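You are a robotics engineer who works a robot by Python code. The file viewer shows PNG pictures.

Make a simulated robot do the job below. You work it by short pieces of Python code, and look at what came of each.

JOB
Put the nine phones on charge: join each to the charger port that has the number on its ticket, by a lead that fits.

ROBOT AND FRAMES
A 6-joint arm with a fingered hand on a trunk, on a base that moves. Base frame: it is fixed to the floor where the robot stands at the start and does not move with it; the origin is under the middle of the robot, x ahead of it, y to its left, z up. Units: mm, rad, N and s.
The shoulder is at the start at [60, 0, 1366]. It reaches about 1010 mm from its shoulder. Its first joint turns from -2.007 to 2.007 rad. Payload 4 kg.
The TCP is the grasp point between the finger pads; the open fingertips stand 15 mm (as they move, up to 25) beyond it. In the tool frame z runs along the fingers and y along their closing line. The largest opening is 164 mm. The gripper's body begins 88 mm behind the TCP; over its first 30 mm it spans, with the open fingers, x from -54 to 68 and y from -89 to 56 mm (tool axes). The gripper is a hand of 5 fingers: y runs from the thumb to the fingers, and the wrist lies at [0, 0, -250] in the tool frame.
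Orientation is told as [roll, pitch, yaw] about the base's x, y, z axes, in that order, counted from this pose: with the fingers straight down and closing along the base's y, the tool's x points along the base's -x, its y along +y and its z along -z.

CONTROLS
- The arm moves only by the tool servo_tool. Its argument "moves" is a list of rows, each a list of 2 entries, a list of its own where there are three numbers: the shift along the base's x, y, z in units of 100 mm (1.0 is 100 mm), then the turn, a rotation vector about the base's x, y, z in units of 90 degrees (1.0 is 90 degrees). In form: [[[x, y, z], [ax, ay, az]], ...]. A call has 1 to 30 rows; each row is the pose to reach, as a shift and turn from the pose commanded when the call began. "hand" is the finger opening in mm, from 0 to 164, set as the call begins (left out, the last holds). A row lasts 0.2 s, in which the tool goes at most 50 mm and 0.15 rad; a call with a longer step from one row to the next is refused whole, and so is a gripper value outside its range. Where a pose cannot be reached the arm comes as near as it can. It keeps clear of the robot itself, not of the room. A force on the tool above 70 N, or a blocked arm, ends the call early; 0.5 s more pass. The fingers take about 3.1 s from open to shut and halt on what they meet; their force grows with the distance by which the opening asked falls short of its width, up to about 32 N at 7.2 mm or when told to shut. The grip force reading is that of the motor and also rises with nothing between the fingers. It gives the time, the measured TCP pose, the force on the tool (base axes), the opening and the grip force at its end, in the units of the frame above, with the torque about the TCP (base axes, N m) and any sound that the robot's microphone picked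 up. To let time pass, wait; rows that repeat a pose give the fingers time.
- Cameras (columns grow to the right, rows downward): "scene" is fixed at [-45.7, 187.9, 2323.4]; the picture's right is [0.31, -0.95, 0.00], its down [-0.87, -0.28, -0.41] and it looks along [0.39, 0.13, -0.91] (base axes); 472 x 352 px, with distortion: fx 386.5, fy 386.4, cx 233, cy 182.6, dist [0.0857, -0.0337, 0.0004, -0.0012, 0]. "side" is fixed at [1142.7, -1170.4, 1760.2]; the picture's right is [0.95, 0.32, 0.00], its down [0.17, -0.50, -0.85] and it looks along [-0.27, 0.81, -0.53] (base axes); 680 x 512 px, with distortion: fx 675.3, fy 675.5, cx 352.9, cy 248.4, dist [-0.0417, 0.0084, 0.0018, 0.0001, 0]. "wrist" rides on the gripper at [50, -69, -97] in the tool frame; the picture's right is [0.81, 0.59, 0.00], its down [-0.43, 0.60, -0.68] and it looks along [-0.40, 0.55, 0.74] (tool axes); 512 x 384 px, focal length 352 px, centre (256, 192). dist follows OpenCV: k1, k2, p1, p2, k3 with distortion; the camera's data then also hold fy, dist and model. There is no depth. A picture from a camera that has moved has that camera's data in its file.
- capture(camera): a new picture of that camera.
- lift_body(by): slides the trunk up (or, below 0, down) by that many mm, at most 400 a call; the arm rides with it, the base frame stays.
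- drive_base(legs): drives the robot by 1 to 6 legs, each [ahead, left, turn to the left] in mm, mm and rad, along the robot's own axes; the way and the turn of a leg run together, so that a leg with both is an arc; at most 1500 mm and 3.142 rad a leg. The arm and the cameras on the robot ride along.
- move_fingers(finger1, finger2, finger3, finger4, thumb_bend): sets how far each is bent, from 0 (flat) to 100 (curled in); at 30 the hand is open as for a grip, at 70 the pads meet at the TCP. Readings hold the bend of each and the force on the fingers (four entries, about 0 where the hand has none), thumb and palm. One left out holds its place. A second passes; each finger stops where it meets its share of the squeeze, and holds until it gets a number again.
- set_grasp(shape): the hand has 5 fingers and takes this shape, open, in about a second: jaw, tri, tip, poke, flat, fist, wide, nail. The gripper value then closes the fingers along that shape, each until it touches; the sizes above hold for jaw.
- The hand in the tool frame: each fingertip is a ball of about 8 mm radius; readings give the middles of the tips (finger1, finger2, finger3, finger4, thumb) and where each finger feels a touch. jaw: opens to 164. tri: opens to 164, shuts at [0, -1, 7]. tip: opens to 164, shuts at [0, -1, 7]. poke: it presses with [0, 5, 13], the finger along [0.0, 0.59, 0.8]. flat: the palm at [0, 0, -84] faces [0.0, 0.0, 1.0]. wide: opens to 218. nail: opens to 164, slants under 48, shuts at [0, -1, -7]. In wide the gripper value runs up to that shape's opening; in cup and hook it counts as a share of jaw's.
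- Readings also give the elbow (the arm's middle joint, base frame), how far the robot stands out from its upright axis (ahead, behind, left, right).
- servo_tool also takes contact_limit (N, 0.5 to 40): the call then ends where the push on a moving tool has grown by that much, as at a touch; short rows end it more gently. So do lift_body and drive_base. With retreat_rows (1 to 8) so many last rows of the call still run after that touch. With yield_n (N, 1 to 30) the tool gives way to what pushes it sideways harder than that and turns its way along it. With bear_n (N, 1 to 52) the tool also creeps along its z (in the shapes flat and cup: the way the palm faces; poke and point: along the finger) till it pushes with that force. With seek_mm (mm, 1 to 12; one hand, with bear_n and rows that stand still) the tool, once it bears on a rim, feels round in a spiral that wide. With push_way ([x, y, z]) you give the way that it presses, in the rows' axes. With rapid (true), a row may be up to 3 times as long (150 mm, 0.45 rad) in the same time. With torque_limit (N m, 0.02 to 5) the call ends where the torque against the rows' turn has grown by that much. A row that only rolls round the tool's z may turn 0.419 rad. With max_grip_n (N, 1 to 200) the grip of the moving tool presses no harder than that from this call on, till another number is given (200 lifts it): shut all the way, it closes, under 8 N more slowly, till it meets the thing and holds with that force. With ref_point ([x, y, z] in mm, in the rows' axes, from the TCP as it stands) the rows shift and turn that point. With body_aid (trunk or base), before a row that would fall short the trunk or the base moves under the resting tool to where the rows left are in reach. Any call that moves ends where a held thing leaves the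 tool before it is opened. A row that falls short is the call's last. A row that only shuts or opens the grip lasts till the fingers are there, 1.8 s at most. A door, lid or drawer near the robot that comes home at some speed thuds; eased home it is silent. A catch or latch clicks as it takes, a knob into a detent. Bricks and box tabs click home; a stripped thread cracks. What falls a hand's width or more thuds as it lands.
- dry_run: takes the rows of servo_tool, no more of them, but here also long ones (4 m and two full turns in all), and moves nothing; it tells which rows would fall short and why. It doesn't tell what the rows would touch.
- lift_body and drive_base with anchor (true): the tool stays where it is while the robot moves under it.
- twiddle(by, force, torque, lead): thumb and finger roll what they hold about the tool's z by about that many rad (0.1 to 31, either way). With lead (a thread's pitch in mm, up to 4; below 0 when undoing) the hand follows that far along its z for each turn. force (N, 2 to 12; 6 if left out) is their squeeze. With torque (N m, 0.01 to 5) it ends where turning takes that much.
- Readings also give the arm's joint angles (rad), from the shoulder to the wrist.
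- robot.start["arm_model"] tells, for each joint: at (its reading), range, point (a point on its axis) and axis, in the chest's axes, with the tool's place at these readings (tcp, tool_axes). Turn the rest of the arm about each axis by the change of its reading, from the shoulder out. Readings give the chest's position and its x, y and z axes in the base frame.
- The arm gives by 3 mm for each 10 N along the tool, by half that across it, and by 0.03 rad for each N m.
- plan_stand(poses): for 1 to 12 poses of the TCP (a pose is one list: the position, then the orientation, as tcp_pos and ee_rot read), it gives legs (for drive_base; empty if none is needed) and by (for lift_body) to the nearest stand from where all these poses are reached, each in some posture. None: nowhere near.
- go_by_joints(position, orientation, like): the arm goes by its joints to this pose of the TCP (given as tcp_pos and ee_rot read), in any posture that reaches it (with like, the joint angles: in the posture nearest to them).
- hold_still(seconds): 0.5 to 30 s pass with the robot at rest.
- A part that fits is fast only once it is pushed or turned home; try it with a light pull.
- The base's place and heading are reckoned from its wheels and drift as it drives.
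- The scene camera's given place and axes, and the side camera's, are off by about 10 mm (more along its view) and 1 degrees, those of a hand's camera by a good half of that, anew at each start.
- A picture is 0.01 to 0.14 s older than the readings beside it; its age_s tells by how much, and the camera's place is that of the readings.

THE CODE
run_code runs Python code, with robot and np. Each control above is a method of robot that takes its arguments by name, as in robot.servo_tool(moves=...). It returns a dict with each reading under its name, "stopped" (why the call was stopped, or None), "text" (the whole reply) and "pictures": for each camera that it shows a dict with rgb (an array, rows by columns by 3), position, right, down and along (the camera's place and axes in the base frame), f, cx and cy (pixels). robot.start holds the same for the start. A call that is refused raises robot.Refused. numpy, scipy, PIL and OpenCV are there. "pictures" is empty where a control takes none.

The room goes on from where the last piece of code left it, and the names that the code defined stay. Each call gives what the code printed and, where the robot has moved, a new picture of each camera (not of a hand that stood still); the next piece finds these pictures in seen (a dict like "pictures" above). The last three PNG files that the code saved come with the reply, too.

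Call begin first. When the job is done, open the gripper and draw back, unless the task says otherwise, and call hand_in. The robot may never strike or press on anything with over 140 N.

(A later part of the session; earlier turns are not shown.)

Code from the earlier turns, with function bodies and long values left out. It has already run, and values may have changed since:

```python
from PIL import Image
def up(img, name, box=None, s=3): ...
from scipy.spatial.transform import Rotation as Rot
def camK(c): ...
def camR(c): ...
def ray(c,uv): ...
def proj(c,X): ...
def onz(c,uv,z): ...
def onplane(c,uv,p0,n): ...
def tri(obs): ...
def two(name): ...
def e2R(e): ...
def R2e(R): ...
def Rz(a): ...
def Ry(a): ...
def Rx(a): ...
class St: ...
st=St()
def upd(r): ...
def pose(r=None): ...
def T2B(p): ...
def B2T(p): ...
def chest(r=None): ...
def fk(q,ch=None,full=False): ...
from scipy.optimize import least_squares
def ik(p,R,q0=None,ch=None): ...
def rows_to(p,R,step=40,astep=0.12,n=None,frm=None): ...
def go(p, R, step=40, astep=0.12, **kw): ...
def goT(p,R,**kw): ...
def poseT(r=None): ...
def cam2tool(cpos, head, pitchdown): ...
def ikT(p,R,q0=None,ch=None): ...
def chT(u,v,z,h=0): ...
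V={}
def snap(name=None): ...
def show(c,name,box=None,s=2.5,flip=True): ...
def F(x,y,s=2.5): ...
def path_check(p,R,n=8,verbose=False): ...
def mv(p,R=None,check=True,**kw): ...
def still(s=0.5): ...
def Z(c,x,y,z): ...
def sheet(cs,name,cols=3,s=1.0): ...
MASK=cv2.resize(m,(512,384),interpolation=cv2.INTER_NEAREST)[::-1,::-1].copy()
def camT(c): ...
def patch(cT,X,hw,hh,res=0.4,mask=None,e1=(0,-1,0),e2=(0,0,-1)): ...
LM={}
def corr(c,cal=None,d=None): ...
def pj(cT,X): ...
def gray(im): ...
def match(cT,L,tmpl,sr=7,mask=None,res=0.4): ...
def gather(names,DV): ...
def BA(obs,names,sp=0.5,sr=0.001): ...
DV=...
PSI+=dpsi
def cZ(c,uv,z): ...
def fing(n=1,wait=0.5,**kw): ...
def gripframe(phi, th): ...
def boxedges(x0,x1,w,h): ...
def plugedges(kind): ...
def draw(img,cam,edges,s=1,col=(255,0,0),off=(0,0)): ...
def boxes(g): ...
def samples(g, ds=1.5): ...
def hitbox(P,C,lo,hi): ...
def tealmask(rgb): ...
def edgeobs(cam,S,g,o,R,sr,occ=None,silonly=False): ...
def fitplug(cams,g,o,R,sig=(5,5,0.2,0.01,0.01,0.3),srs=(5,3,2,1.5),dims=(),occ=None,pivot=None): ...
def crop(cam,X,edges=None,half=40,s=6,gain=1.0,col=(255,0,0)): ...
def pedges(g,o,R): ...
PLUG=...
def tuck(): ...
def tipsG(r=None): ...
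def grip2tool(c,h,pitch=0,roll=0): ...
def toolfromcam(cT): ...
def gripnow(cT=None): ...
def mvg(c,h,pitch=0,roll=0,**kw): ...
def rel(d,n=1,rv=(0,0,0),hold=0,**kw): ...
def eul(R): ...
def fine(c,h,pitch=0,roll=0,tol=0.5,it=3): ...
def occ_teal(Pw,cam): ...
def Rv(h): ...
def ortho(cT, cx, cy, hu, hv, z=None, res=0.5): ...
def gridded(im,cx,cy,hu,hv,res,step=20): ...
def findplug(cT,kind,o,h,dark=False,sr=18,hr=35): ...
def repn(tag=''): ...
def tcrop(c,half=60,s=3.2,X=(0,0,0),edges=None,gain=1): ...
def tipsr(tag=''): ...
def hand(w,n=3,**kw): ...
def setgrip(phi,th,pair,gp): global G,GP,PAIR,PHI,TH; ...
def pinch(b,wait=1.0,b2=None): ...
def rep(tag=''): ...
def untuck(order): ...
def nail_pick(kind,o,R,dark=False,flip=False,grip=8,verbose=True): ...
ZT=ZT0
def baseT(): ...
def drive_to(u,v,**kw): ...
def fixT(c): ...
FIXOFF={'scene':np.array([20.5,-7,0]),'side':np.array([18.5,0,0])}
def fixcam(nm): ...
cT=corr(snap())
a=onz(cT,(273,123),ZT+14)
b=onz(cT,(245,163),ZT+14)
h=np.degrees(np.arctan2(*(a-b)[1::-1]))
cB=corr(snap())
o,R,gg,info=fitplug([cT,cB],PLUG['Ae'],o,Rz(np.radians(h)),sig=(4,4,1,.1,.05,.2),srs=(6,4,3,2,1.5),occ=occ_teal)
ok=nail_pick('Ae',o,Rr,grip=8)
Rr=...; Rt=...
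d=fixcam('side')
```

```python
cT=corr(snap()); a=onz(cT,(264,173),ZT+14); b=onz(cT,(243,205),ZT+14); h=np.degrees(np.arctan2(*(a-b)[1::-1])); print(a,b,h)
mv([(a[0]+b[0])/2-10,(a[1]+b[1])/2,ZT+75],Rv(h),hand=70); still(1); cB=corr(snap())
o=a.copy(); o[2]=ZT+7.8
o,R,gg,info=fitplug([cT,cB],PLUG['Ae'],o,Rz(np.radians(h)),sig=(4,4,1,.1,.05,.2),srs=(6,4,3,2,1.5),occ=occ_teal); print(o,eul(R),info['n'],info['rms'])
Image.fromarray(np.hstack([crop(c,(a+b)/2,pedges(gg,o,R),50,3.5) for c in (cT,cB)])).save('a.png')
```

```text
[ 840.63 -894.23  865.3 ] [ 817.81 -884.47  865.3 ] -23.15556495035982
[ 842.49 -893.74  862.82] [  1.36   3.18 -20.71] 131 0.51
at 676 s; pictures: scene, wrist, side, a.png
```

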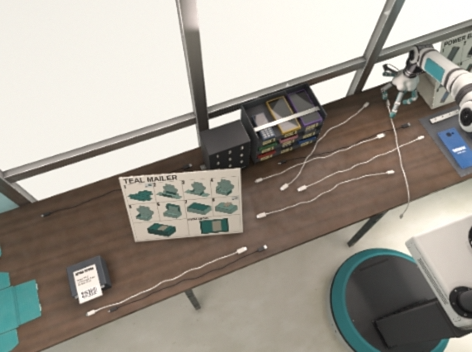

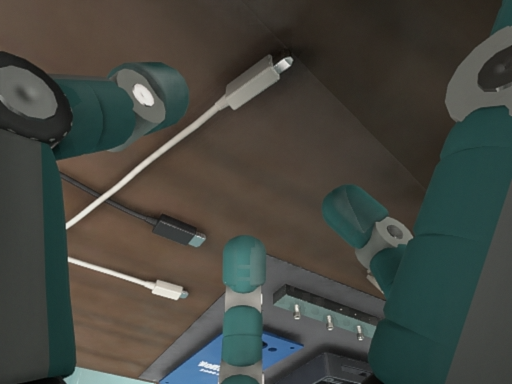

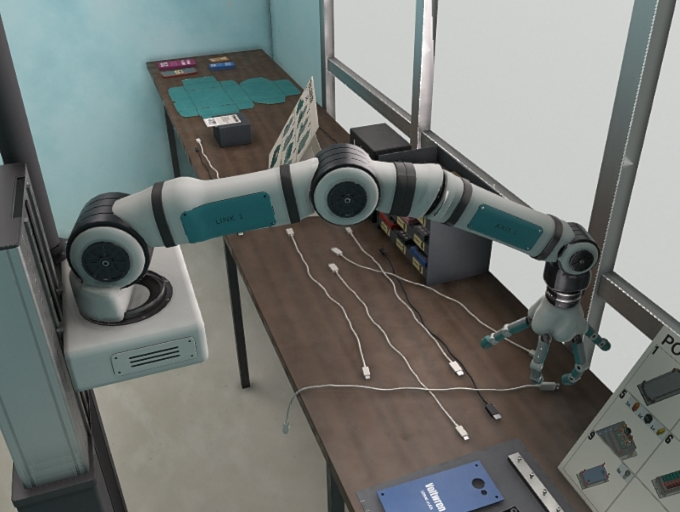

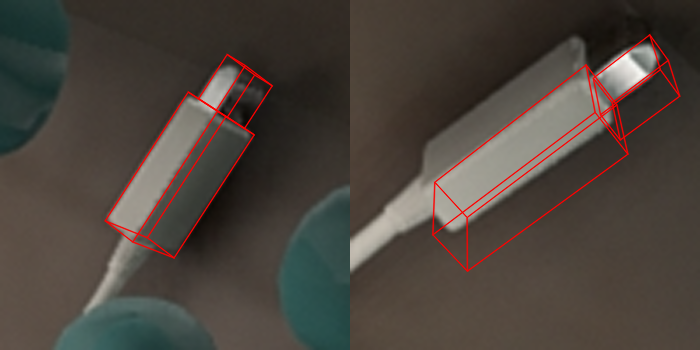

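```python
def uncrop(cam,X,xy,half,s):
    uv=pj(cam,X); x0=int(np.clip(uv[0]-half,0,512-2*half)); y0=int(np.clip(uv[1]-half,0,384-2*half)); return ((xy[0]+0.5)/s-0.5+x0,(xy[1]+0.5)/s-0.5+y0)
m_=(a+b)/2
X1,e1=tri([(cT,uncrop(cT,m_,(203,101),50,3.5)),(cB,uncrop(cB,m_,(597-350,90),50,3.5))]); X2,e2=tri([(cT,uncrop(cT,m_,(122,229),50,3.5)),(cB,uncrop(cB,m_,(440-350,206),50,3.5))]); print(X1,e1,X2,e2)
h=np.degrees(np.arctan2(*(X1-X2)[1::-1])); o=X1.copy(); o[2]-=7.8
o,R,gg,info=fitplug([cT,cB],PLUG['Ae'],o,Rz(np.radians(h)),sig=(2,2,2,.1,.05,.1),srs=(3,2,1.5),occ=occ_teal); print(o,eul(R),info['n'],info['rms'])
Image.fromarray(np.hstack([crop(c,m_,pedges(gg,o,R),50,3) for c in (cT,cB)])).save('a.png')
mv([740,-860,ZT+110],Rv(h),hand=25); mv([740,-860,ZT+110],Rv(h+90)); mv([740,-860,ZT+110],Rv(h+180)); print(st.r['joint angles'])
mv([820,-888,ZT+70],Rv(h+180))
ok=nail_pick('Ae',o,Rz(np.radians(eul(R)[2])),grip=10,flip=True); print(ok)
```

```text
[ 844.27 -890.63  864.73] [0.4, 0.4] [ 818.23 -880.67  865.35] [0.8, 0.8]
[ 843.28 -890.87  858.26] [  0.12   0.39 -22.18] 187 0.49
[0.239, 0.904, 0.0, 1.339, -0.002, 0.897, -1.459]
picked p [ 830.86 -885.2   874.2 ] w 4.8 gf 10.4 ff [0.0, 8.3, 5.6, 0.0, 9.3, 0.0] F [-0.11  0.16  0.16] tips [6.7, 10.3, -7.3] [-6.0, 7.7, -7.7] [-0.1, -10.6, -6.8] [[5.4, 4.7, -2.7], [-3.0, 4.9, -8.9], [2.0, -4.8, -5.6]] 
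True
at 696 s; pictures: scene, wrist, side, a.png
```

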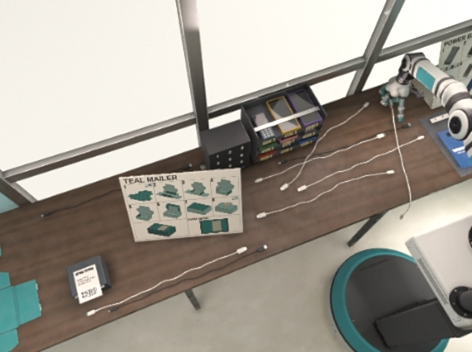

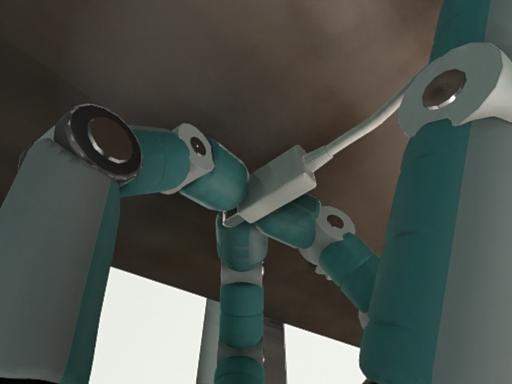

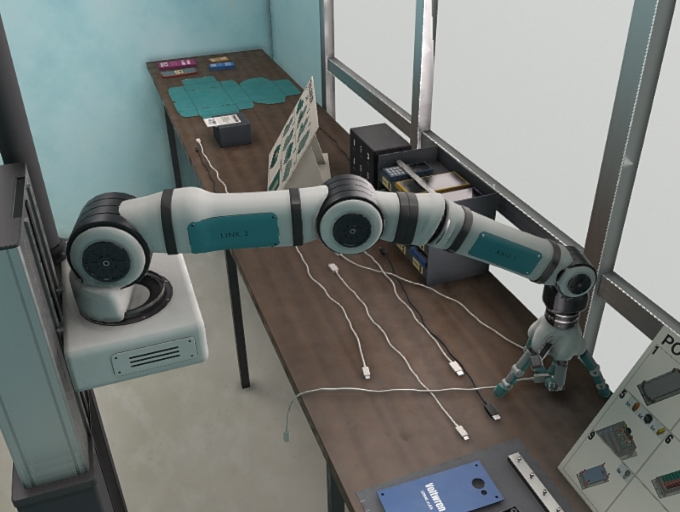

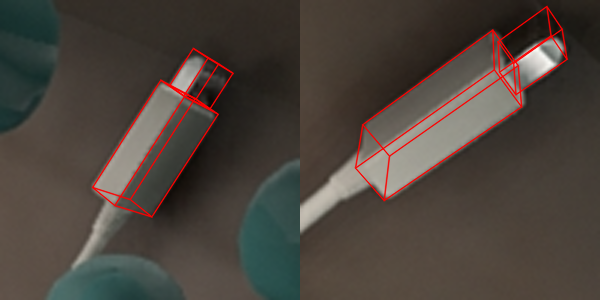

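```python
mv([760,-850,950],Rv(158),step=15); mv([600,-790,1080],Rv(180),step=20); repn()
mv([500,-760,1215],Rv(215),step=20,astep=0.08)
r=upd(robot.lift_body(by=210)); print(r['stopped'],poseT()[0],r['trunk travel left (down, up)'],r['joint angles']); 
mv([500,-760,1450],Rv(255),step=20,astep=0.08); still(2); repn(); print(st.r['joint angles'])
```

```text
p [ 598.67 -790.3  1080.5 ] w 4.5 gf 9.6 ff [0.0, 10.1, 7.6, 0.1, 9.9, 0.0] F [-0.31  0.26 -0.6 ] tips [6.7, 10.3, -7.3] [-6.8, 8.2, -6.9] [-0.1, -10.6, -6.8] [[5.5, 5.6, -3.6], [-1.2, 4.4, -6.0], [2.4, -5.1, -3.8]] 
None [ 497.82 -758.66 1425.3 ] [-983.0, 7.0] [0.141, -0.099, 0.0, 2.096, -0.002, 1.147, -2.335]
Traceback (most recent call last):
  File "code56", line 5, in <module>
    mv([500,-760,1450],Rv(255),step=20,astep=0.08); still(2); repn(); print(st.r['joint angles'])
    ~~^^^^^^^^^^^^^^^^^^^^^^^^^^^^^^^^^^^^^^^^^^^^
  File "code12", line 14, in mv
    if w>1.5 or mj>0.8: raise RuntimeError(f'unreachable {w:.1f} {mj:.2f} {q}')
                        ^^^^^^^^^^^^^^^^^^^^^^^^^^^^^^^^^^^^^^^^^^^^^^^^^^^^^^^
RuntimeError: unreachable 6.1 0.09 [ 0.13 -0.11  0.    2.05 -0.01  1.21 -3.  ]
at 707 s; pictures: scene, wrist, side
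```

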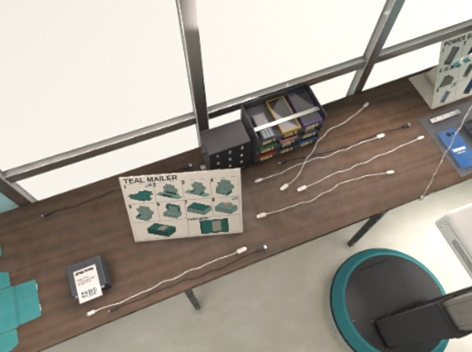

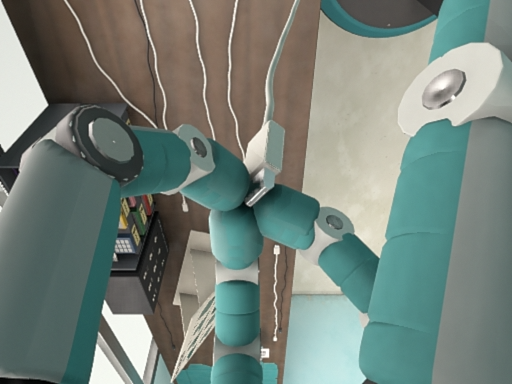

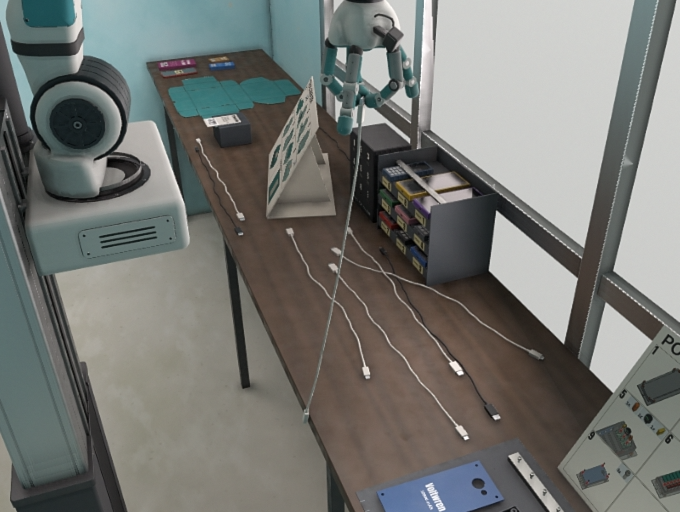

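```python
Rt=poseT()[1]
mv([350,-760,1425],Rt,step=12); still(1); repn()
mv([370,-760,1490],Rt,step=12); mv([490,-760,1490],Rt,step=12); still(2); repn()
d=fixcam('side'); up(d['rgb'],'a.png',(240,0,480,470),2)
```

```text
Traceback (most recent call last):
  File "code57", line 3, in <module>
    mv([350,-760,1425],Rt,step=12); still(1); repn()
    ~~^^^^^^^^^^^^^^^^^^^^^^^^^^^^
  File "code12", line 14, in mv
    if w>1.5 or mj>0.8: raise RuntimeError(f'unreachable {w:.1f} {mj:.2f} {q}')
                        ^^^^^^^^^^^^^^^^^^^^^^^^^^^^^^^^^^^^^^^^^^^^^^^^^^^^^^^
RuntimeError: unreachable 52.0 0.06 [ 0.24 -0.31  0.    2.34 -0.    1.23 -2.43]
at 707 s; pictures: none, as the robot has not moved
```

```python
r=drive_to(-95,-700,contact_limit=10); print(r['stopped'],baseT(),poseT()[0]); repn()
p=poseT()[0]; Rt=poseT()[1]
mv([370,-760,1490],Rt,step=12); mv([490,-760,1490],Rt,step=12); still(2); repn()
d=fixcam('side'); up(d['rgb'],'a.png',(240,0,480,470),2)
```

```text
stopped in leg 1: the robot was blocked (the scanner: something stands in the base's way); the commanded pose is now the measured one [ -23.84 -698.86   -0.88] [ 419.76 -761.12 1425.8 ]
 p [ 419.76 -761.12 1425.8 ] w 3.2 gf 9.6 ff [0.0, 9.0, 0.1, 0.0, 8.4, 0.0] F [-0.97 -0.22 -0.3 ] tips [6.9, 9.7, -7.0] [-5.2, 3.1, -9.8] [-0.6, -8.8, -6.8] [[6.0, 3.9, -0.7], [4.0, -3.7, -0.6]] stopped in leg 1: the robot was blocked (the scanner: something stands in the base's way); the commanded pose is now the measured one
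 p [ 490.   -762.66 1491.9 ] w 3.1 gf 10.4 ff [0.1, 8.3, 0.0, 0.1, 7.8, 0.1] F [-0.15 -0.03  0.04] tips [5.9, 10.6, -6.0] [-5.4, 3.6, -10.5] [-0.6, -8.8, -6.8] [[5.3, 4.9, -2.0], [2.5, -4.1, -2.0]]
at 722 s; pictures: scene, wrist, side, a.png
```

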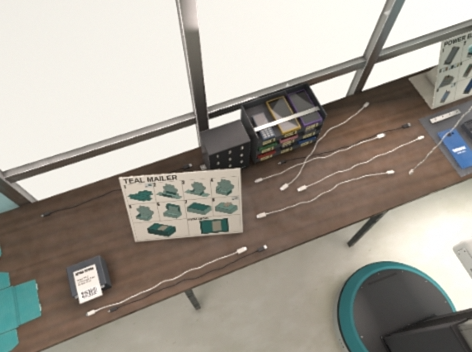

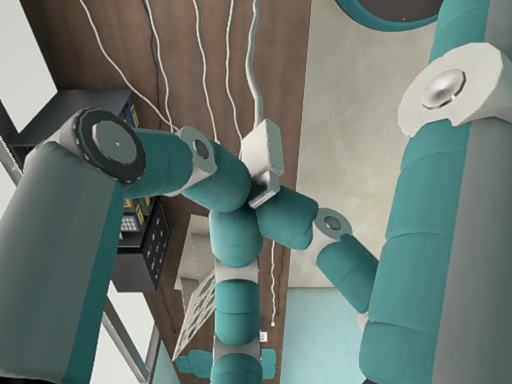

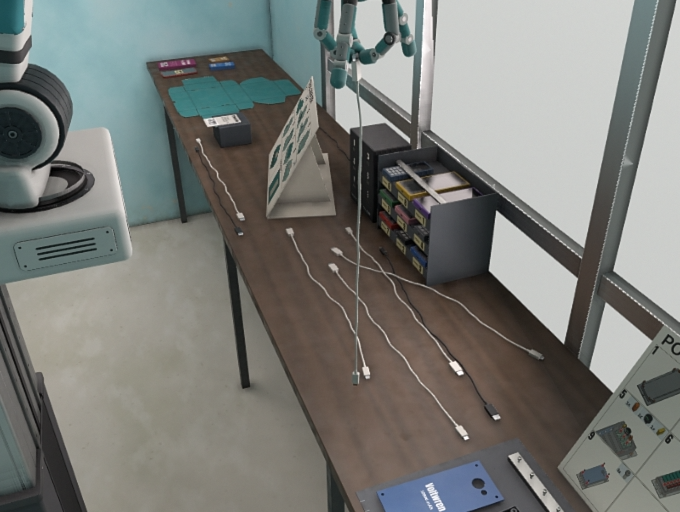

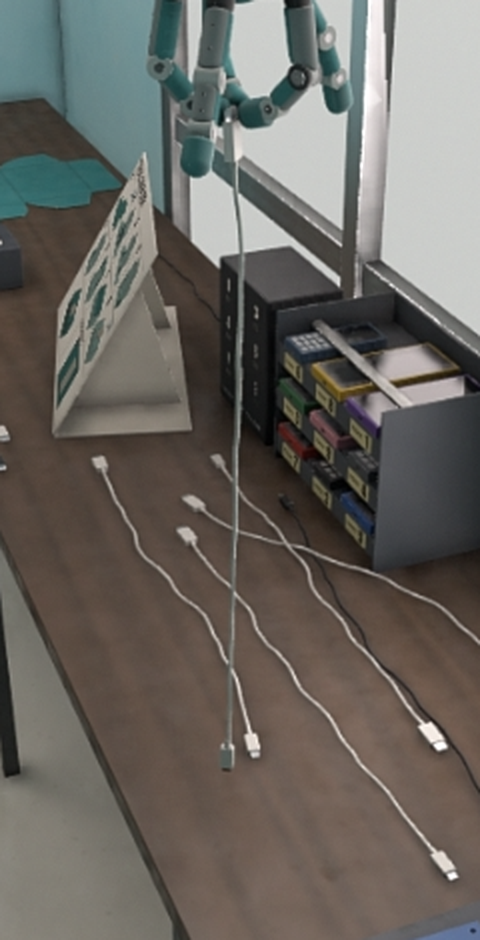

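```python
Rt=poseT()[1]
mv([468,-775,1490],Rt,step=10); still(1)
mv([468,-760,1455],Rt,step=10); mv([468,-680,1390],Rt,step=12); mv([468,-560,1270],Rv(225),step=15); repn()
upd(robot.lift_body(by=-150,anchor=True))
mv([468,-400,1090],Rv(235),step=15); mv([468,-280,940],Rv(250),step=15); mv([468,-245,ZT+22],Rv(255),step=10); still(); repn()
c=snap()
hand(30,4); still(1.5); rel([0,-20,70],4); hand(90); still(1.5); cT=corr(snap())
Image.fromarray(c['rgb']).save('a.png')
```

```text
p [ 468.04 -562.35 1272.2 ] w 0.9 gf 9.7 ff [0.0, 10.2, 0.1, 0.0, 9.7, 0.0] F [-0.59  0.23  0.1 ] tips [7.1, 9.9, -5.6] [-4.2, 3.7, -9.8] [0.2, -8.6, -6.3] [[6.2, 3.3, -1.3], [2.7, -4.1, 0.0]] 
STOP stopped in row 8: the held thing left the tool; the commanded pose is now the measured one
 p [ 469.33 -245.23  872.6 ] w 0.2 gf 10.5 ff [0.0, 0.0, 0.0, 0.1, 0.0, 0.0] F [ 0.26 -0.16  0.52] tips [5.3, 6.0, -9.1] [-5.1, 2.9, -9.6] [0.0, -6.2, -9.3] []
at 754 s; pictures: scene, wrist, side, a.png
```

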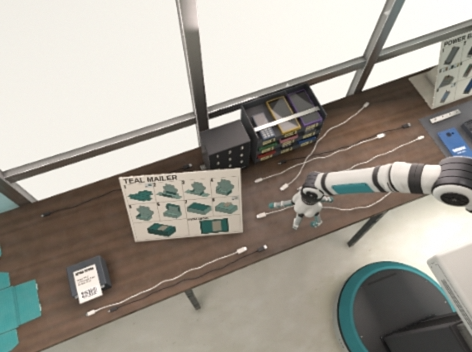

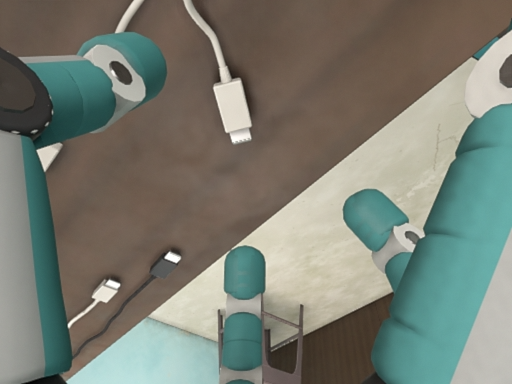

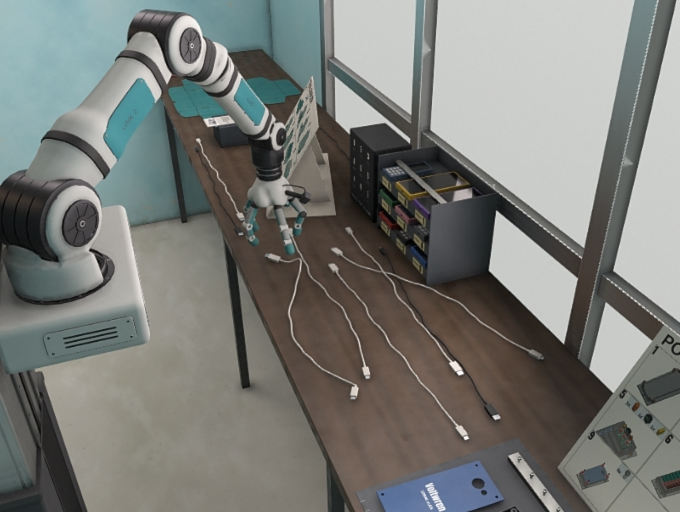

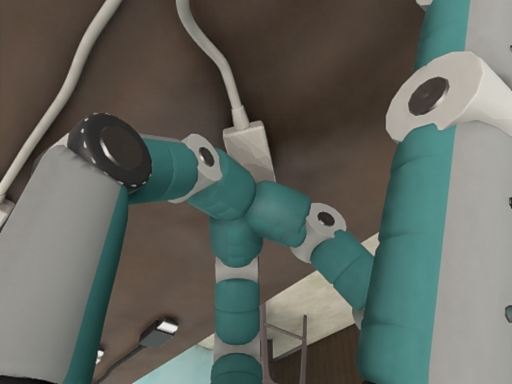

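```python
d=fixcam('side')
for nm,uv in [('pink',(177,64)),('red',(178,72)),('orange',(218,59)),('blue',(222,65)),('end FL',(147,63)),('end BL',(263,50)),('leg',(245,387)),('leg2',(184,222))]: print(nm,onz(d,uv,860 if 'leg' not in nm else 0))
up(d['rgb'],'a.png',(140,40,310,160),7)
hand(164); mv([450,-450,1100],Rv(180)); mv([480,-700,1230],Rv(130)); print(st.r['joint angles'],st.r['chest position'])
```

```text
pink [ 504.31 1513.4   860.  ]
red [ 489.43 1387.98  860.  ]
orange [ 695.78 1520.67  860.  ]
blue [ 693.04 1418.04  860.  ]
end FL [ 377.59 1583.92  860.  ]
end BL [ 931.17 1590.33  860.  ]
leg [443.62 249.32   0.  ]
leg2 [ 439.26 1589.71    0.  ]
[-0.012, 0.103, 0.0, 1.993, 0.007, 1.049, -0.705] [434.7, -549.5, 1303.4]
at 760 s; pictures: scene, wrist, side, a.png
```

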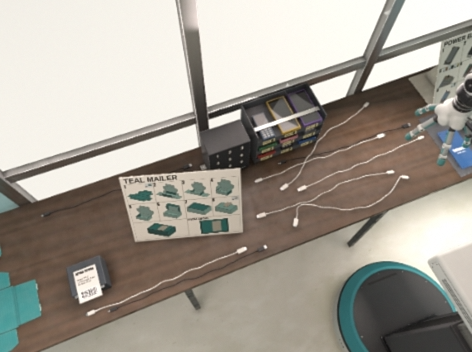

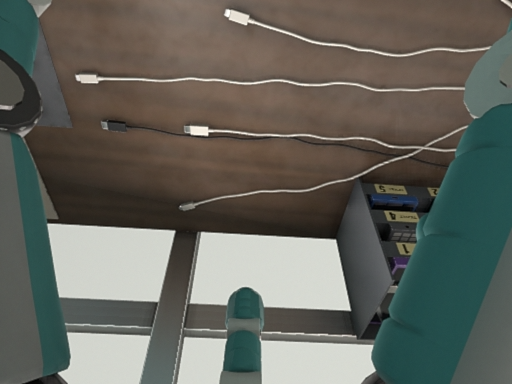

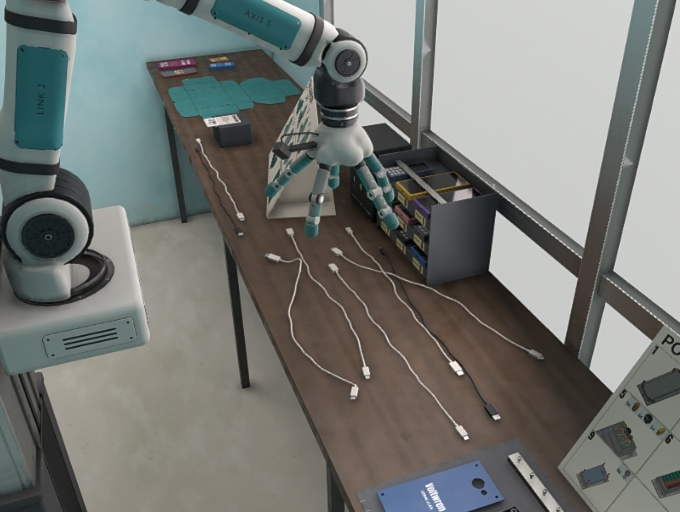

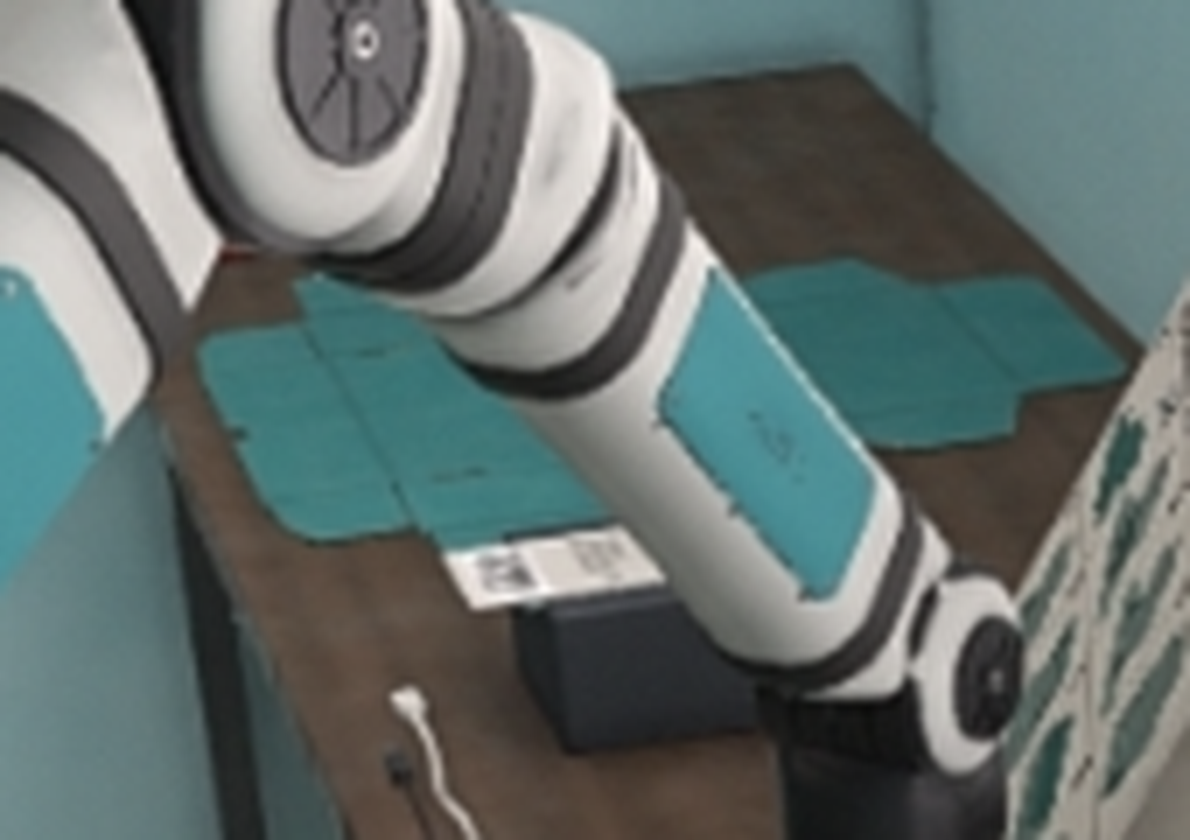

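```python
r=drive_to(-10,-100); print(r['stopped'],baseT(),poseT()[0])
mv([520,-60,1230],Rv(150)); still(); V1=corr(snap('g1'))
r=drive_to(-10,300); print(r['stopped'],baseT(),poseT()[0])
mv([440,330,1240],Rv(130)); still(); V2=corr(snap('g2'))
mv([620,420,1240],Rv(110)); still(); V3=corr(snap('g3'))
mv([420,330,1240],Rv(235)); still(); V4=corr(snap('g4'))
sheet([V[k] for k in ('g1','g2','g3','g4')],'a.png',2,1.5)
```

```text
None [-10.73 -97.29  -0.02] [ 492.67  -91.87 1230.9 ]
None [-10.42 303.84  -0.31] [ 523.56  336.07 1229.6 ]
at 777 s; pictures: scene, wrist, side, a.png
```

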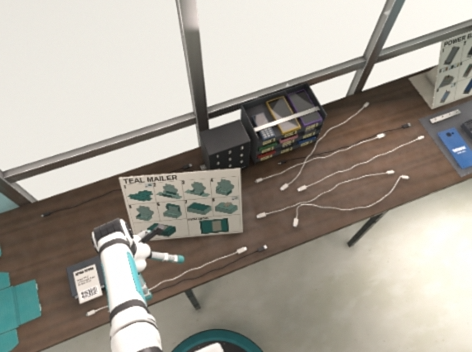

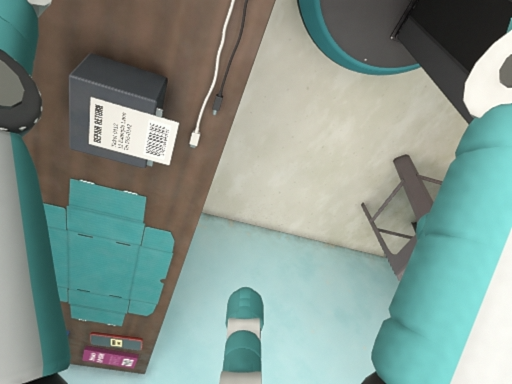

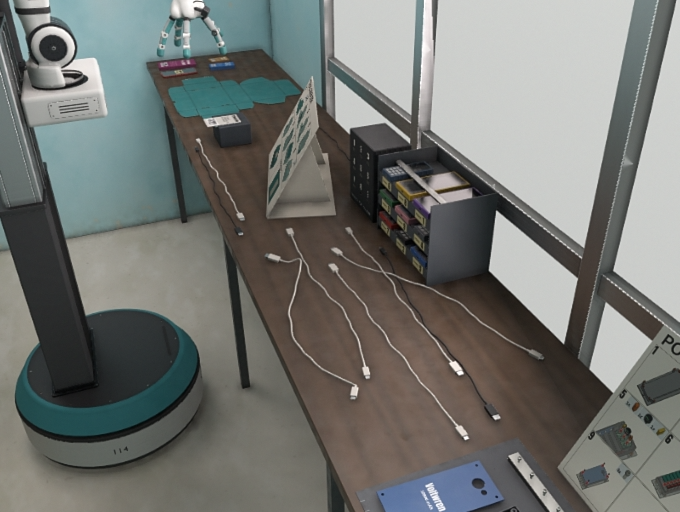

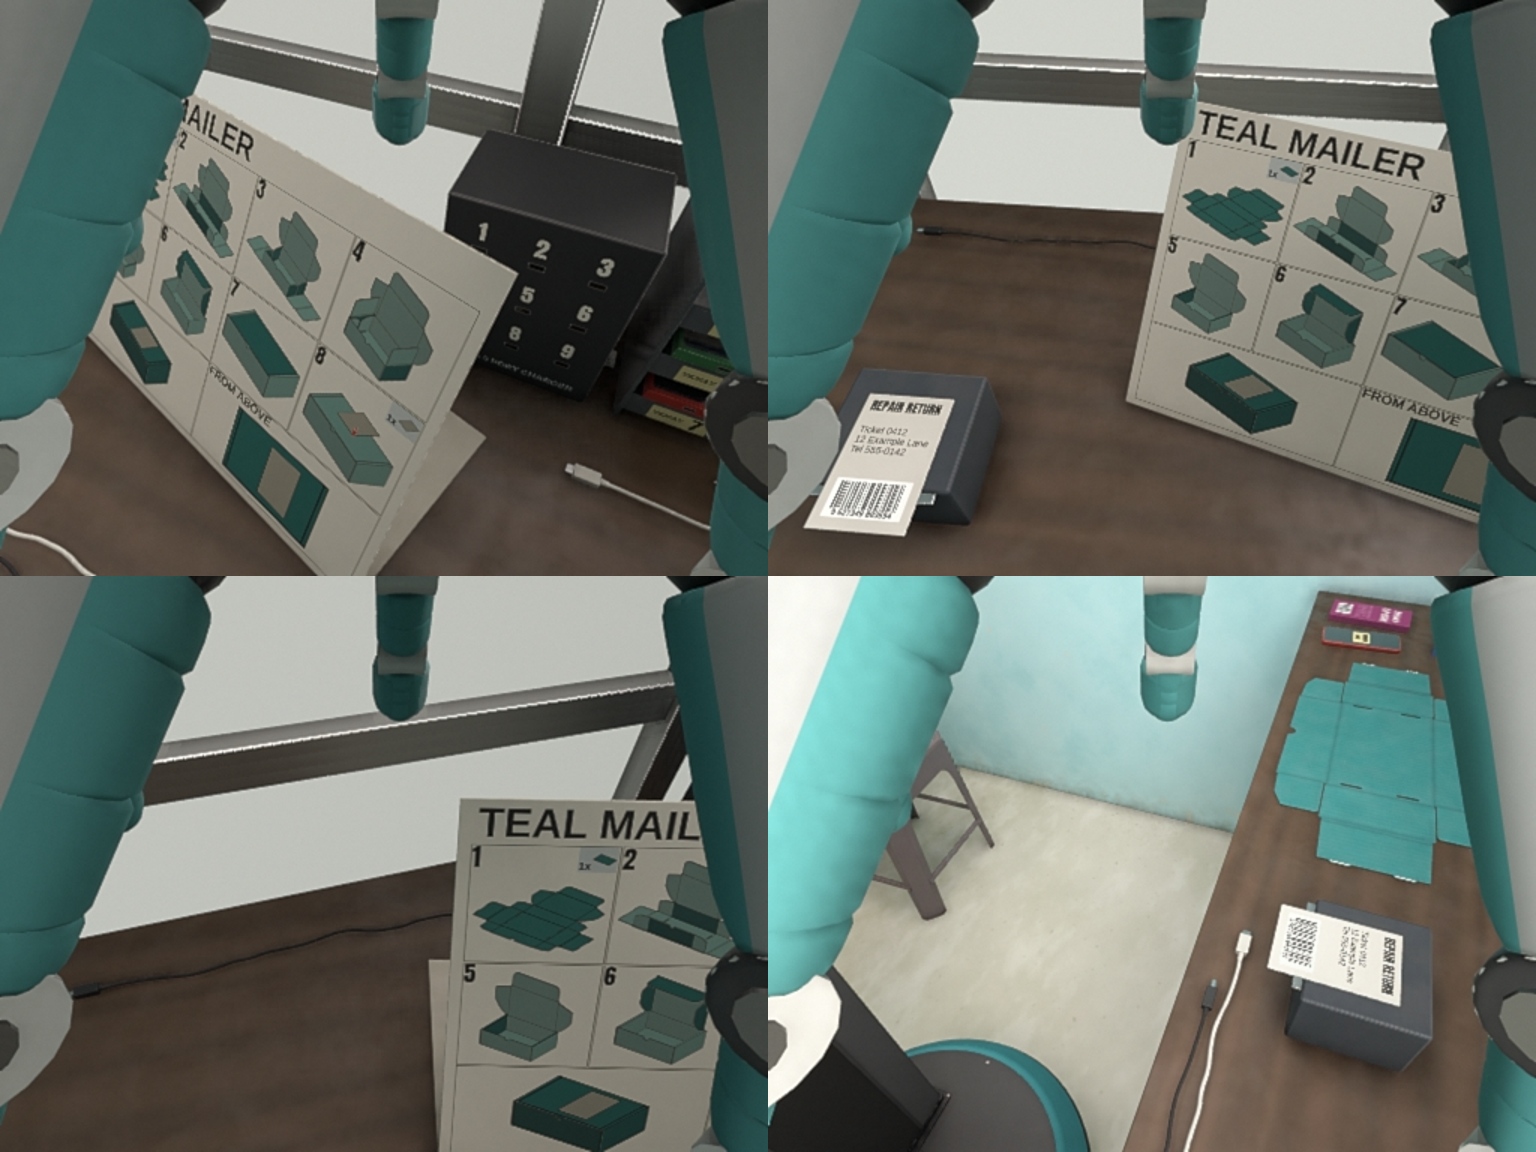

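```python
def F15(x,y): return F(x,y,1.5)
print('stool',onz(V4,F15(932-768,915-576),0),onz(V4,F15(991-768,846-576),0),'wall',onz(V4,F15(1230-768,831-576),0),onz(V4,F15(960-768,766-576),0))
print('TL',tri([(V2,F15(1180-768,100)),(V3,F15(460,798-576))]))
print('BL',onz(V2,F15(1126-768,401),ZT+2),'base back L',onz(V3,F15(429,960-576),ZT+3))
print('TR',tri([(V1,F15(518,273)),(corr(V['s3']),F(422,469))]),'base back R',onz(V1,F15(487,437),ZT+3),onz(corr(V['s3']),F(572,813),ZT+3))
print('front bottom',onz(V1,F15(322,575),ZT+2),onz(V1,F15(90,335),ZT+2),'right base edge',onz(V1,F15(372,575),ZT+2))
print('printer',onz(V2,F15(969-768,524),ZT),onz(V2,F15(1003-768,420),ZT))
print('L9 left',onz(V2,F15(930-768,231),ZT+5),'L7 left',onz(V4,F15(1244-768,940-576),ZT+5),'L8 left',onz(V4,F15(1208-768,996-576),ZT+5))
print('pink',[onz(V4,F15(x-768,y-576),ZT+15) for x,y in [(1330,615),(1411,622)]])
```

```text
stool [-518.77  958.27    0.  ] [-501.76 1283.16    0.  ] wall [ 272.18 1641.18    0.  ] [-856.56 1638.69    0.  ]
TL (array([ 765.87,  334.01, 1119.9 ]), [1.9, 1.9])
BL [630.73 371.   853.3 ] base back L [812.53 316.25 854.3 ]
TR (array([ 658.38,  -74.33, 1110.62]), [1.4, 1.4]) base back R [695.11 -86.64 854.3 ] [690.81 -91.56 854.3 ]
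front bottom [522.59  -0.17 853.3 ] [626.92 352.65 853.3 ] right base edge [539.58 -37.11 853.3 ]
printer [498.06 496.09 851.3 ] [599.79 492.79 851.3 ]
L9 left [866.38 663.22 856.3 ] L7 left [434.51 586.76 856.3 ] L8 left [414.91 508.53 856.3 ]
pink [array([ 428.37, 1449.96,  866.3 ]), array([ 591.71, 1474.51,  866.3 ])]
at 777 s; pictures: none, as the robot has not moved
```

```python
mv([480,330,1200],Rv(150))
r=drive_to(20,1180); print(r['stopped'],baseT(),poseT()[0])
mv([560,1360,1020],Rv(175)); still(); Va=corr(snap('k1'))
mv([620,1400,1000],Rv(130)); still(); Vb=corr(snap('k2'))
sheet([V[k] for k in ('k1','k2')],'a.png',2,1.5)
```

```text
None [  32.09 1166.8    -1.28] [ 525.12 1188.94 1198.7 ]
at 789 s; pictures: scene, wrist, side, a.png
```

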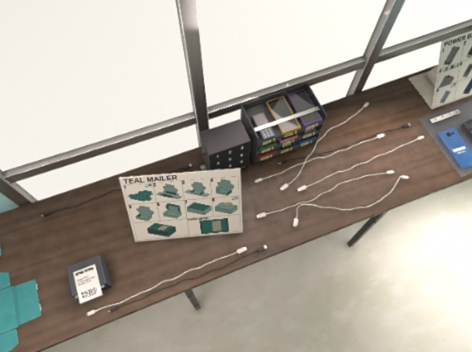

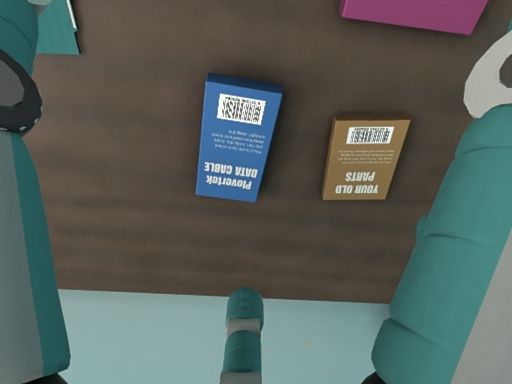

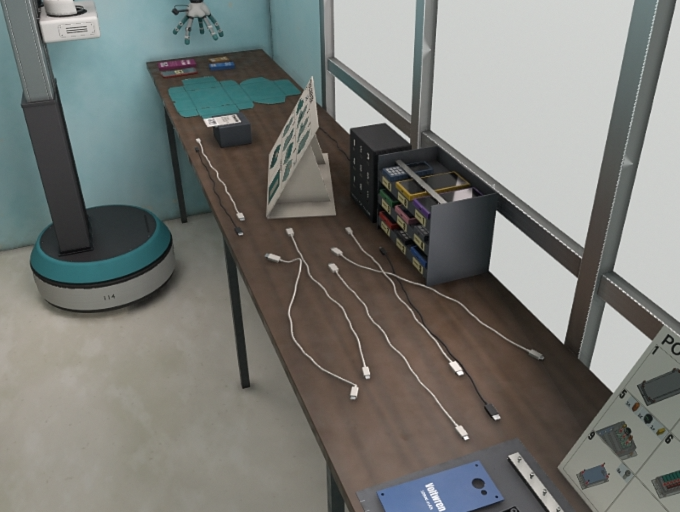

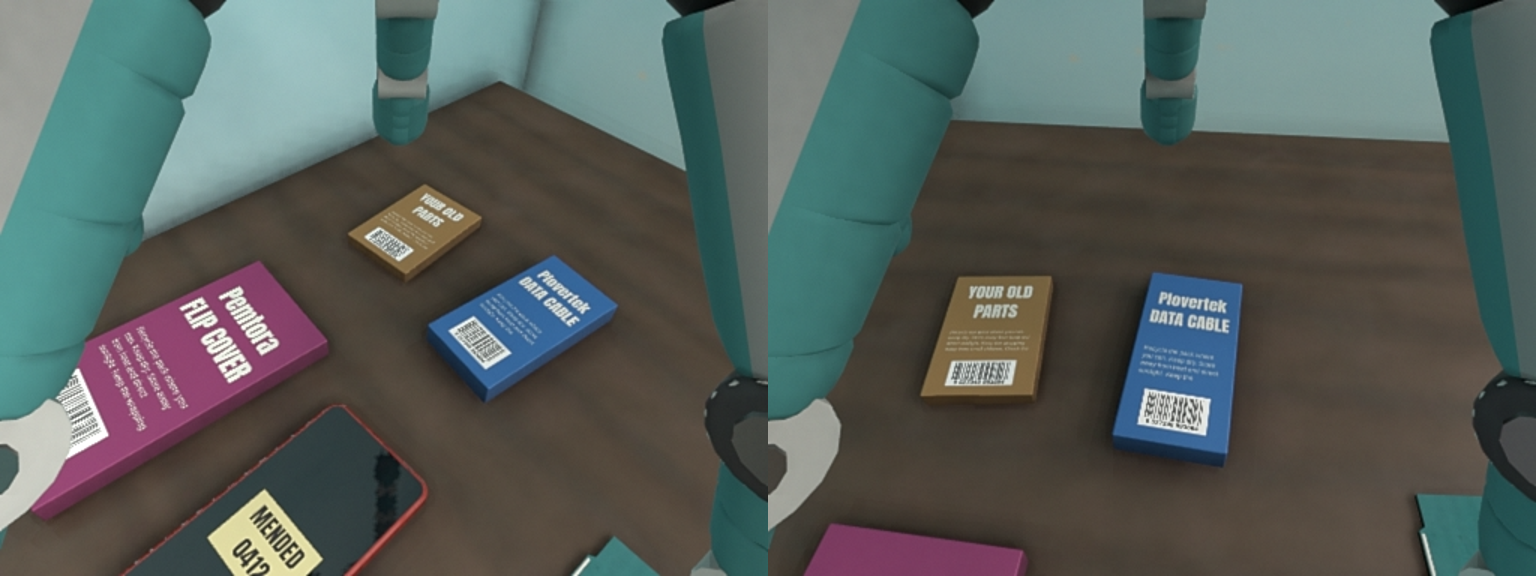

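```python
def t2(a,b): return tri([(Va,F15(*a)),(Vb,F15(b[0]-768,b[1]))])
BL={}
for nm,a,b in [('FL',(428,325),(1112,437)),('FR',(487,390),(1228,455)),('BR',(618,305),(1243,284)),('BL',(555,255),(1153,273)),('FRbottom',(486,403),(1224,467)),('brownFR',(406,275),(1036,397)),('brownFRb',(406,283),(1034,404)),('pinkBR',(329,340),(1025,550))]:
    X,e=t2(a,b); BL[nm]=X; print(nm,X,e)
```

```text
FL [ 647.27 1424.79  868.54] [0.5, 0.5]
FR [ 641.06 1371.05  869.69] [0.3, 0.3]
BR [ 748.79 1359.39  870.25] [0.1, 0.1]
BL [ 756.32 1413.17  868.16] [0.7, 0.7]
FRbottom [ 643.35 1370.87  852.96] [0.2, 0.2]
brownFR [ 666.65 1465.59  866.45] [0.3, 0.3]
brownFRb [ 671.1 1469.8  851.9] [0.6, 0.6]
pinkBR [ 595.2  1453.93  868.58] [0.2, 0.2]
at 789 s; pictures: none, as the robot has not moved
```

```python
BOX0=dict(c=np.mean([BL[k] for k in('FL','FR','BR','BL')],0),h=-6.2,brownFR=BL['brownFR'],pinkBR=BL['pinkBR'],views=('k1','k2')); print(BOX0)
upd(robot.set_grasp(shape='tip'))
Rt=Rv(173.8); c=BOX0['c']
mv([c[0],c[1],ZT+70],Rt,hand=76,max_grip_n=200); still(2); repn()
pt=np.array([c[0],c[1],ZT+1+19])-Rt@[0,-4,0]
mv(pt,Rt,step=10,contact_limit=4); repn()
hand(0,8,max_grip_n=10); still(1); repn()
r=rel([0,0,8],4,contact_limit=5); repn()
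r=rel([0,0,40],4,contact_limit=5); still(1); repn()
```

```text
{'c': array([ 698.36, 1392.1 ,  869.16]), 'h': -6.2, 'brownFR': array([ 666.65, 1465.59,  866.45]), 'pinkBR': array([ 595.2 , 1453.93,  868.58]), 'views': ('k1', 'k2')}
 p [ 697.34 1394.02  923.  ] w 76.3 gf 0.1 ff [0.0, 0.0, 0.0, 0.0, 0.1, 0.0] F [ 0.04 -0.08  0.  ] tips [27.9, 37.3, 6.3] [-27.1, 37.3, 5.5] [0.1, -45.8, 7.0] [] 
 p [ 696.1  1394.41  871.  ] w 76.3 gf 0.1 ff [0.0, 0.0, 0.0, 0.0, 0.0, 0.0] F [0.  0.  0.9] tips [27.9, 37.3, 6.3] [-27.1, 37.3, 5.5] [0.1, -45.8, 7.0] [] 
 p [ 696.07 1394.83  871.3 ] w 58.0 gf 10.2 ff [0.0, 6.0, 5.9, 0.1, 9.6, 0.1] F [ 0.39  1.94 -0.47] tips [21.6, 32.5, 5.6] [-21.9, 32.3, 6.7] [-0.2, -33.7, 5.1] [[22.4, 25.8, 5.9], [-21.6, 26.1, 5.9], [0.2, -28.8, 6.2]] 
 p [ 696.38 1395.36  872.  ] w 57.8 gf 10.0 ff [0.0, 5.3, 5.6, 0.0, 10.6, 0.0] F [-1.24  0.39  0.  ] tips [22.7, 31.3, 6.1] [-21.9, 30.7, 6.4] [-0.2, -33.7, 5.1] [[22.8, 25.7, 5.9], [-21.7, 25.9, 6.7], [0.0, -29.1, 5.7]] stopped in row 3: the force on the tool changed by as much as was asked; the commanded pose now lies on the row's line, as far along as the tool got
 p [ 699.87 1395.16  877.7 ] w 53.9 gf 10.1 ff [0.1, 3.9, 3.3, 0.0, 14.2, 0.0] F [-1.19 -0.31  9.55] tips [20.9, 29.2, 5.8] [-18.3, 28.6, 4.7] [-0.5, -28.9, 5.3] [[21.7, 25.5, 13.0], [-21.7, 24.9, 13.7], [0.1, -29.6, 12.9]]
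at 804 s; pictures: scene, wrist, side
```

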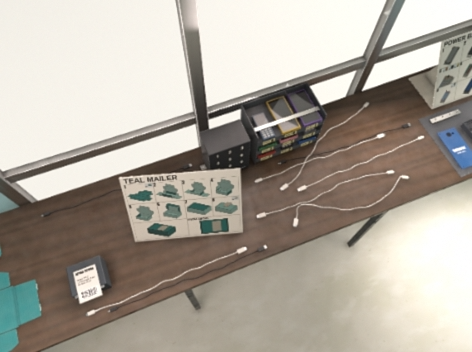

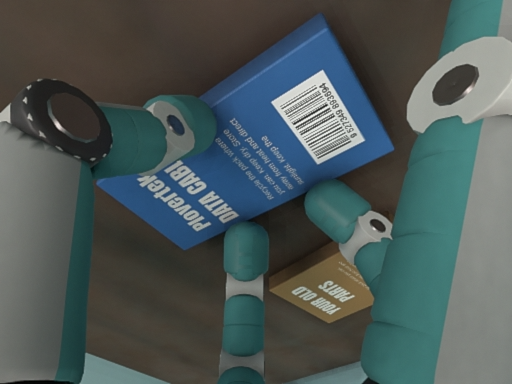

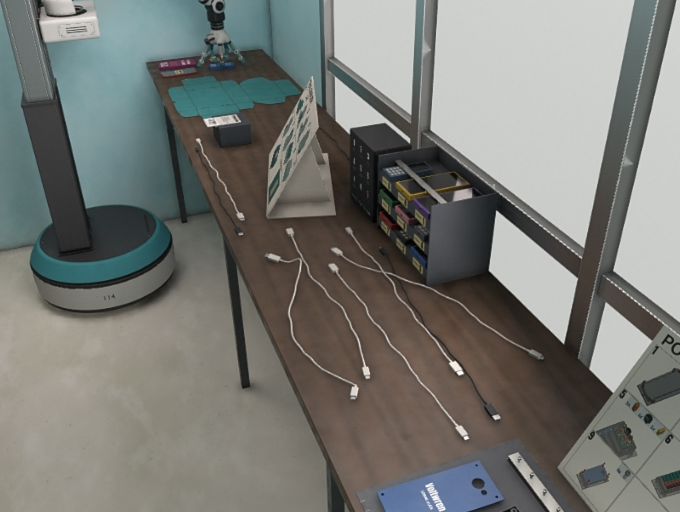

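```python
hand(80,5); still(1); rel([0,0,60],3); hand(164,3,max_grip_n=200)
mv([620,1400,1000],Rv(130)); still(); Vc=corr(snap()); print([onz(Vc,pj(Vb,BL[k]),869)-BL[k] for k in ('FL',)], np.abs(Vc['rgb'].astype(int)-Vb['rgb']).mean())
mv([480,1200,1230],Rv(130))
r=drive_to(0,300); print(r['stopped'],baseT()); r=drive_to(-20,-250); print(r['stopped'],baseT(),poseT()[0])
r=upd(robot.drive_base(legs=[[0,0,float(-np.radians(baseT()[2]))]])); print(baseT())
upd(robot.lift_body(by=-100))
p,R=cam2tool([520,-260,1080],np.radians(15),np.radians(28)); mv(p,R); still(); c=snap('loc1')
def localize(c,mask=None,sr=12,keys=None,verbose=True,cT0=None,thr=0.72):
    cT=cT0 or corr(c); d=np.zeros(6); mask=MASK if mask is None else mask
    def adj(cT,d):
        o=dict(cT); o['position']=cT['position']+d[:3]; Rc=camR(cT)@Rot.from_rotvec(d[3:]).as_matrix().T; o['right'],o['down'],o['along']=Rc; return o
    for s_ in (sr,3):
        cc=adj(cT,d); ob=[]
        for k,L in LM.items():
            if keys and k not in keys: continue
            if s_>5 and 'd' not in k: continue
            m=match(cc,L,L['tmpl'],s_,mask)
            if m and m[1]>thr: ob.append((k,L['X'],m[0]))
        if len(ob)<2: 
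            if verbose: print('localize: too few',len(ob))
            return None,len(ob)
        X=np.array([o[1] for o in ob]); uv=np.array([o[2] for o in ob]); sg=np.array([10,10,1.5,.003,.003,.02]) if sr>5 else np.array([1,1,1,.002,.002,.003])
        s=least_squares(lambda d:np.r_[(pj(adj(cT,d),X)-uv).ravel()/0.2,d/sg],d,loss='soft_l1',x_scale=sg); d=s.x
    if verbose: print('localize n',len(ob),'rms',round(float(np.sqrt(np.mean((s.fun[:-6]*0.2)**2))),2),'d',d[:3].round(2),np.degrees(d[3:]).round(2))
    return adj(cT,d),d
cc,d=localize(c,sr=25)
```

```text
[array([-2.19,  1.28,  0.46])] 4.313295152452257
None [  8.19 302.8   -1.05]
None [ -22.64 -257.41   -1.8 ] [ 425.77 -226.16 1228.6 ]
[ -20.05 -256.98    0.44]
localize n 17 rms 0.09 d [-2.65  4.17 -0.63] [-0.03 -0.03  0.48]
at 830 s; pictures: scene, wrist, side
```

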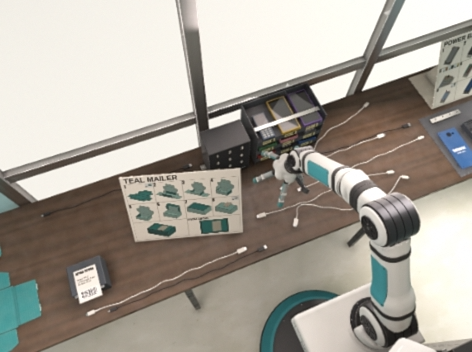

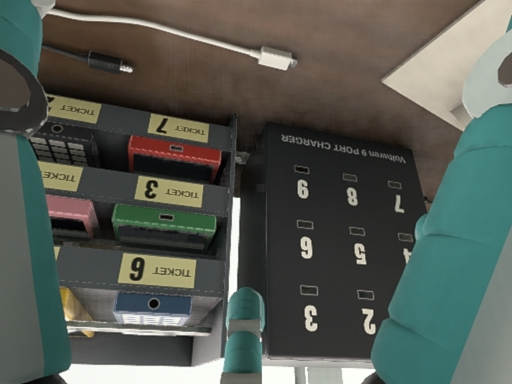

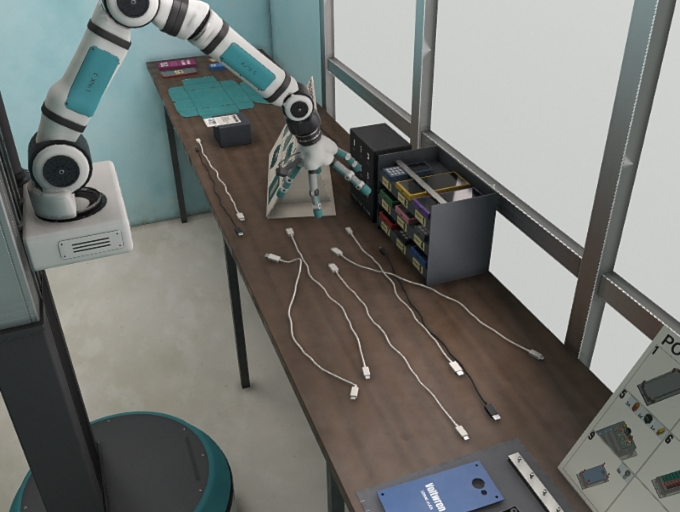

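```python
for n,c in V.items():
    if 'cT' not in c: c['cT']=corr(c,d=DV.get(n))
OFF=np.zeros(3)
def T2Bp(p): return Rz(PSI)@(np.array(p,float)-OFF)
def B2Tp(p): return B2T(p)+OFF
def camT(c):
    d=dict(c); d.pop('_g',None); d['position']=B2Tp(c['position']); Rc=camR(c)@Rz(PSI); d['right'],d['down'],d['along']=Rc; return d
def goT(p,R,**kw): return go(T2Bp(p),Rz(PSI)@R,**kw)
def poseT(r=None):
    p,R=pose(r); return B2Tp(p),Rz(PSI).T@R
def ikT(p,R,q0=None,ch=None): return ik(T2Bp(p),Rz(PSI)@R,q0,ch)
def chT(u,v,z,h=0): return T2Bp([u,v,z]),Rz(PSI+h)
def mv(p,R=None,check=True,**kw):
    R=poseT()[1] if R is None else R; p=np.array(p,float)
    if check:
        w,mj,q=path_check(T2Bp(p),Rz(PSI)@R)
        if w>1.5 or mj>0.8: raise RuntimeError(f'unreachable {w:.1f} {mj:.2f} {q}')
    return goT(p,R,**kw)
def baseT():
    x,y,hd=st.r['robot x, y, heading']; return np.r_[B2Tp([x,y,0])[:2],np.degrees(hd-PSI)]
PSI0=PSI
def fixcam(nm):
    c=robot.capture(camera=nm)['pictures'][nm]; c=dict(c); c['position']=Rz(PSI0).T@c['position']+FIXOFF[nm]; c['right'],c['down'],c['along']=camR(c)@Rz(PSI0); return c
def absorb(c,cc,d):
    global PSI,OFF
    PSI-=d[5]; OFF=OFF+(cc['position']-corr(c)['position'])*[1,1,0.5]
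c=V['loc1']; absorb(c,cc,d); cc,d=localize(c,sr=8); V['loc1']['cT']=cc
mv([600,-260,1180],Rv(130)); upd(robot.set_grasp(shape='poke')); still(1)
Rt=Rv(164+180-180); print(Rt[:,1])
mv([640,-130,1170],Rt); mv([643,-105,1100],Rt,step=15,contact_limit=3); repn()
r=rel(np.array([0.255,0.967,0])*45,15,contact_limit=4); still(); repn(); print(r['stopped'])
```

```text
localize n 17 rms 0.09 d [-0.02 -0.01 -0.34] [-0.03 -0.03  0.  ]
[0.28 0.96 0.  ]
 p [ 641.25 -102.64 1098.18] w 0.1 gf 0.1 ff [0.0, 0.1, 0.1, 0.1, 0.0, 0.0] F [0.61 0.27 0.  ] tips [16.7, 21.4, -31.7] [-16.2, 21.0, -31.6] [-0.3, 0.9, 5.3] [] 
 p [ 655.17  -60.92 1098.78] w 0.1 gf 0.1 ff [0.0, 0.1, 0.1, 0.0, 0.0, 0.1] F [ 0.07 -0.17  0.15] tips [16.7, 21.4, -31.7] [-16.2, 21.0, -31.6] [0.1, 0.3, 6.1] [] 
None
at 844 s; pictures: scene, wrist, side
```

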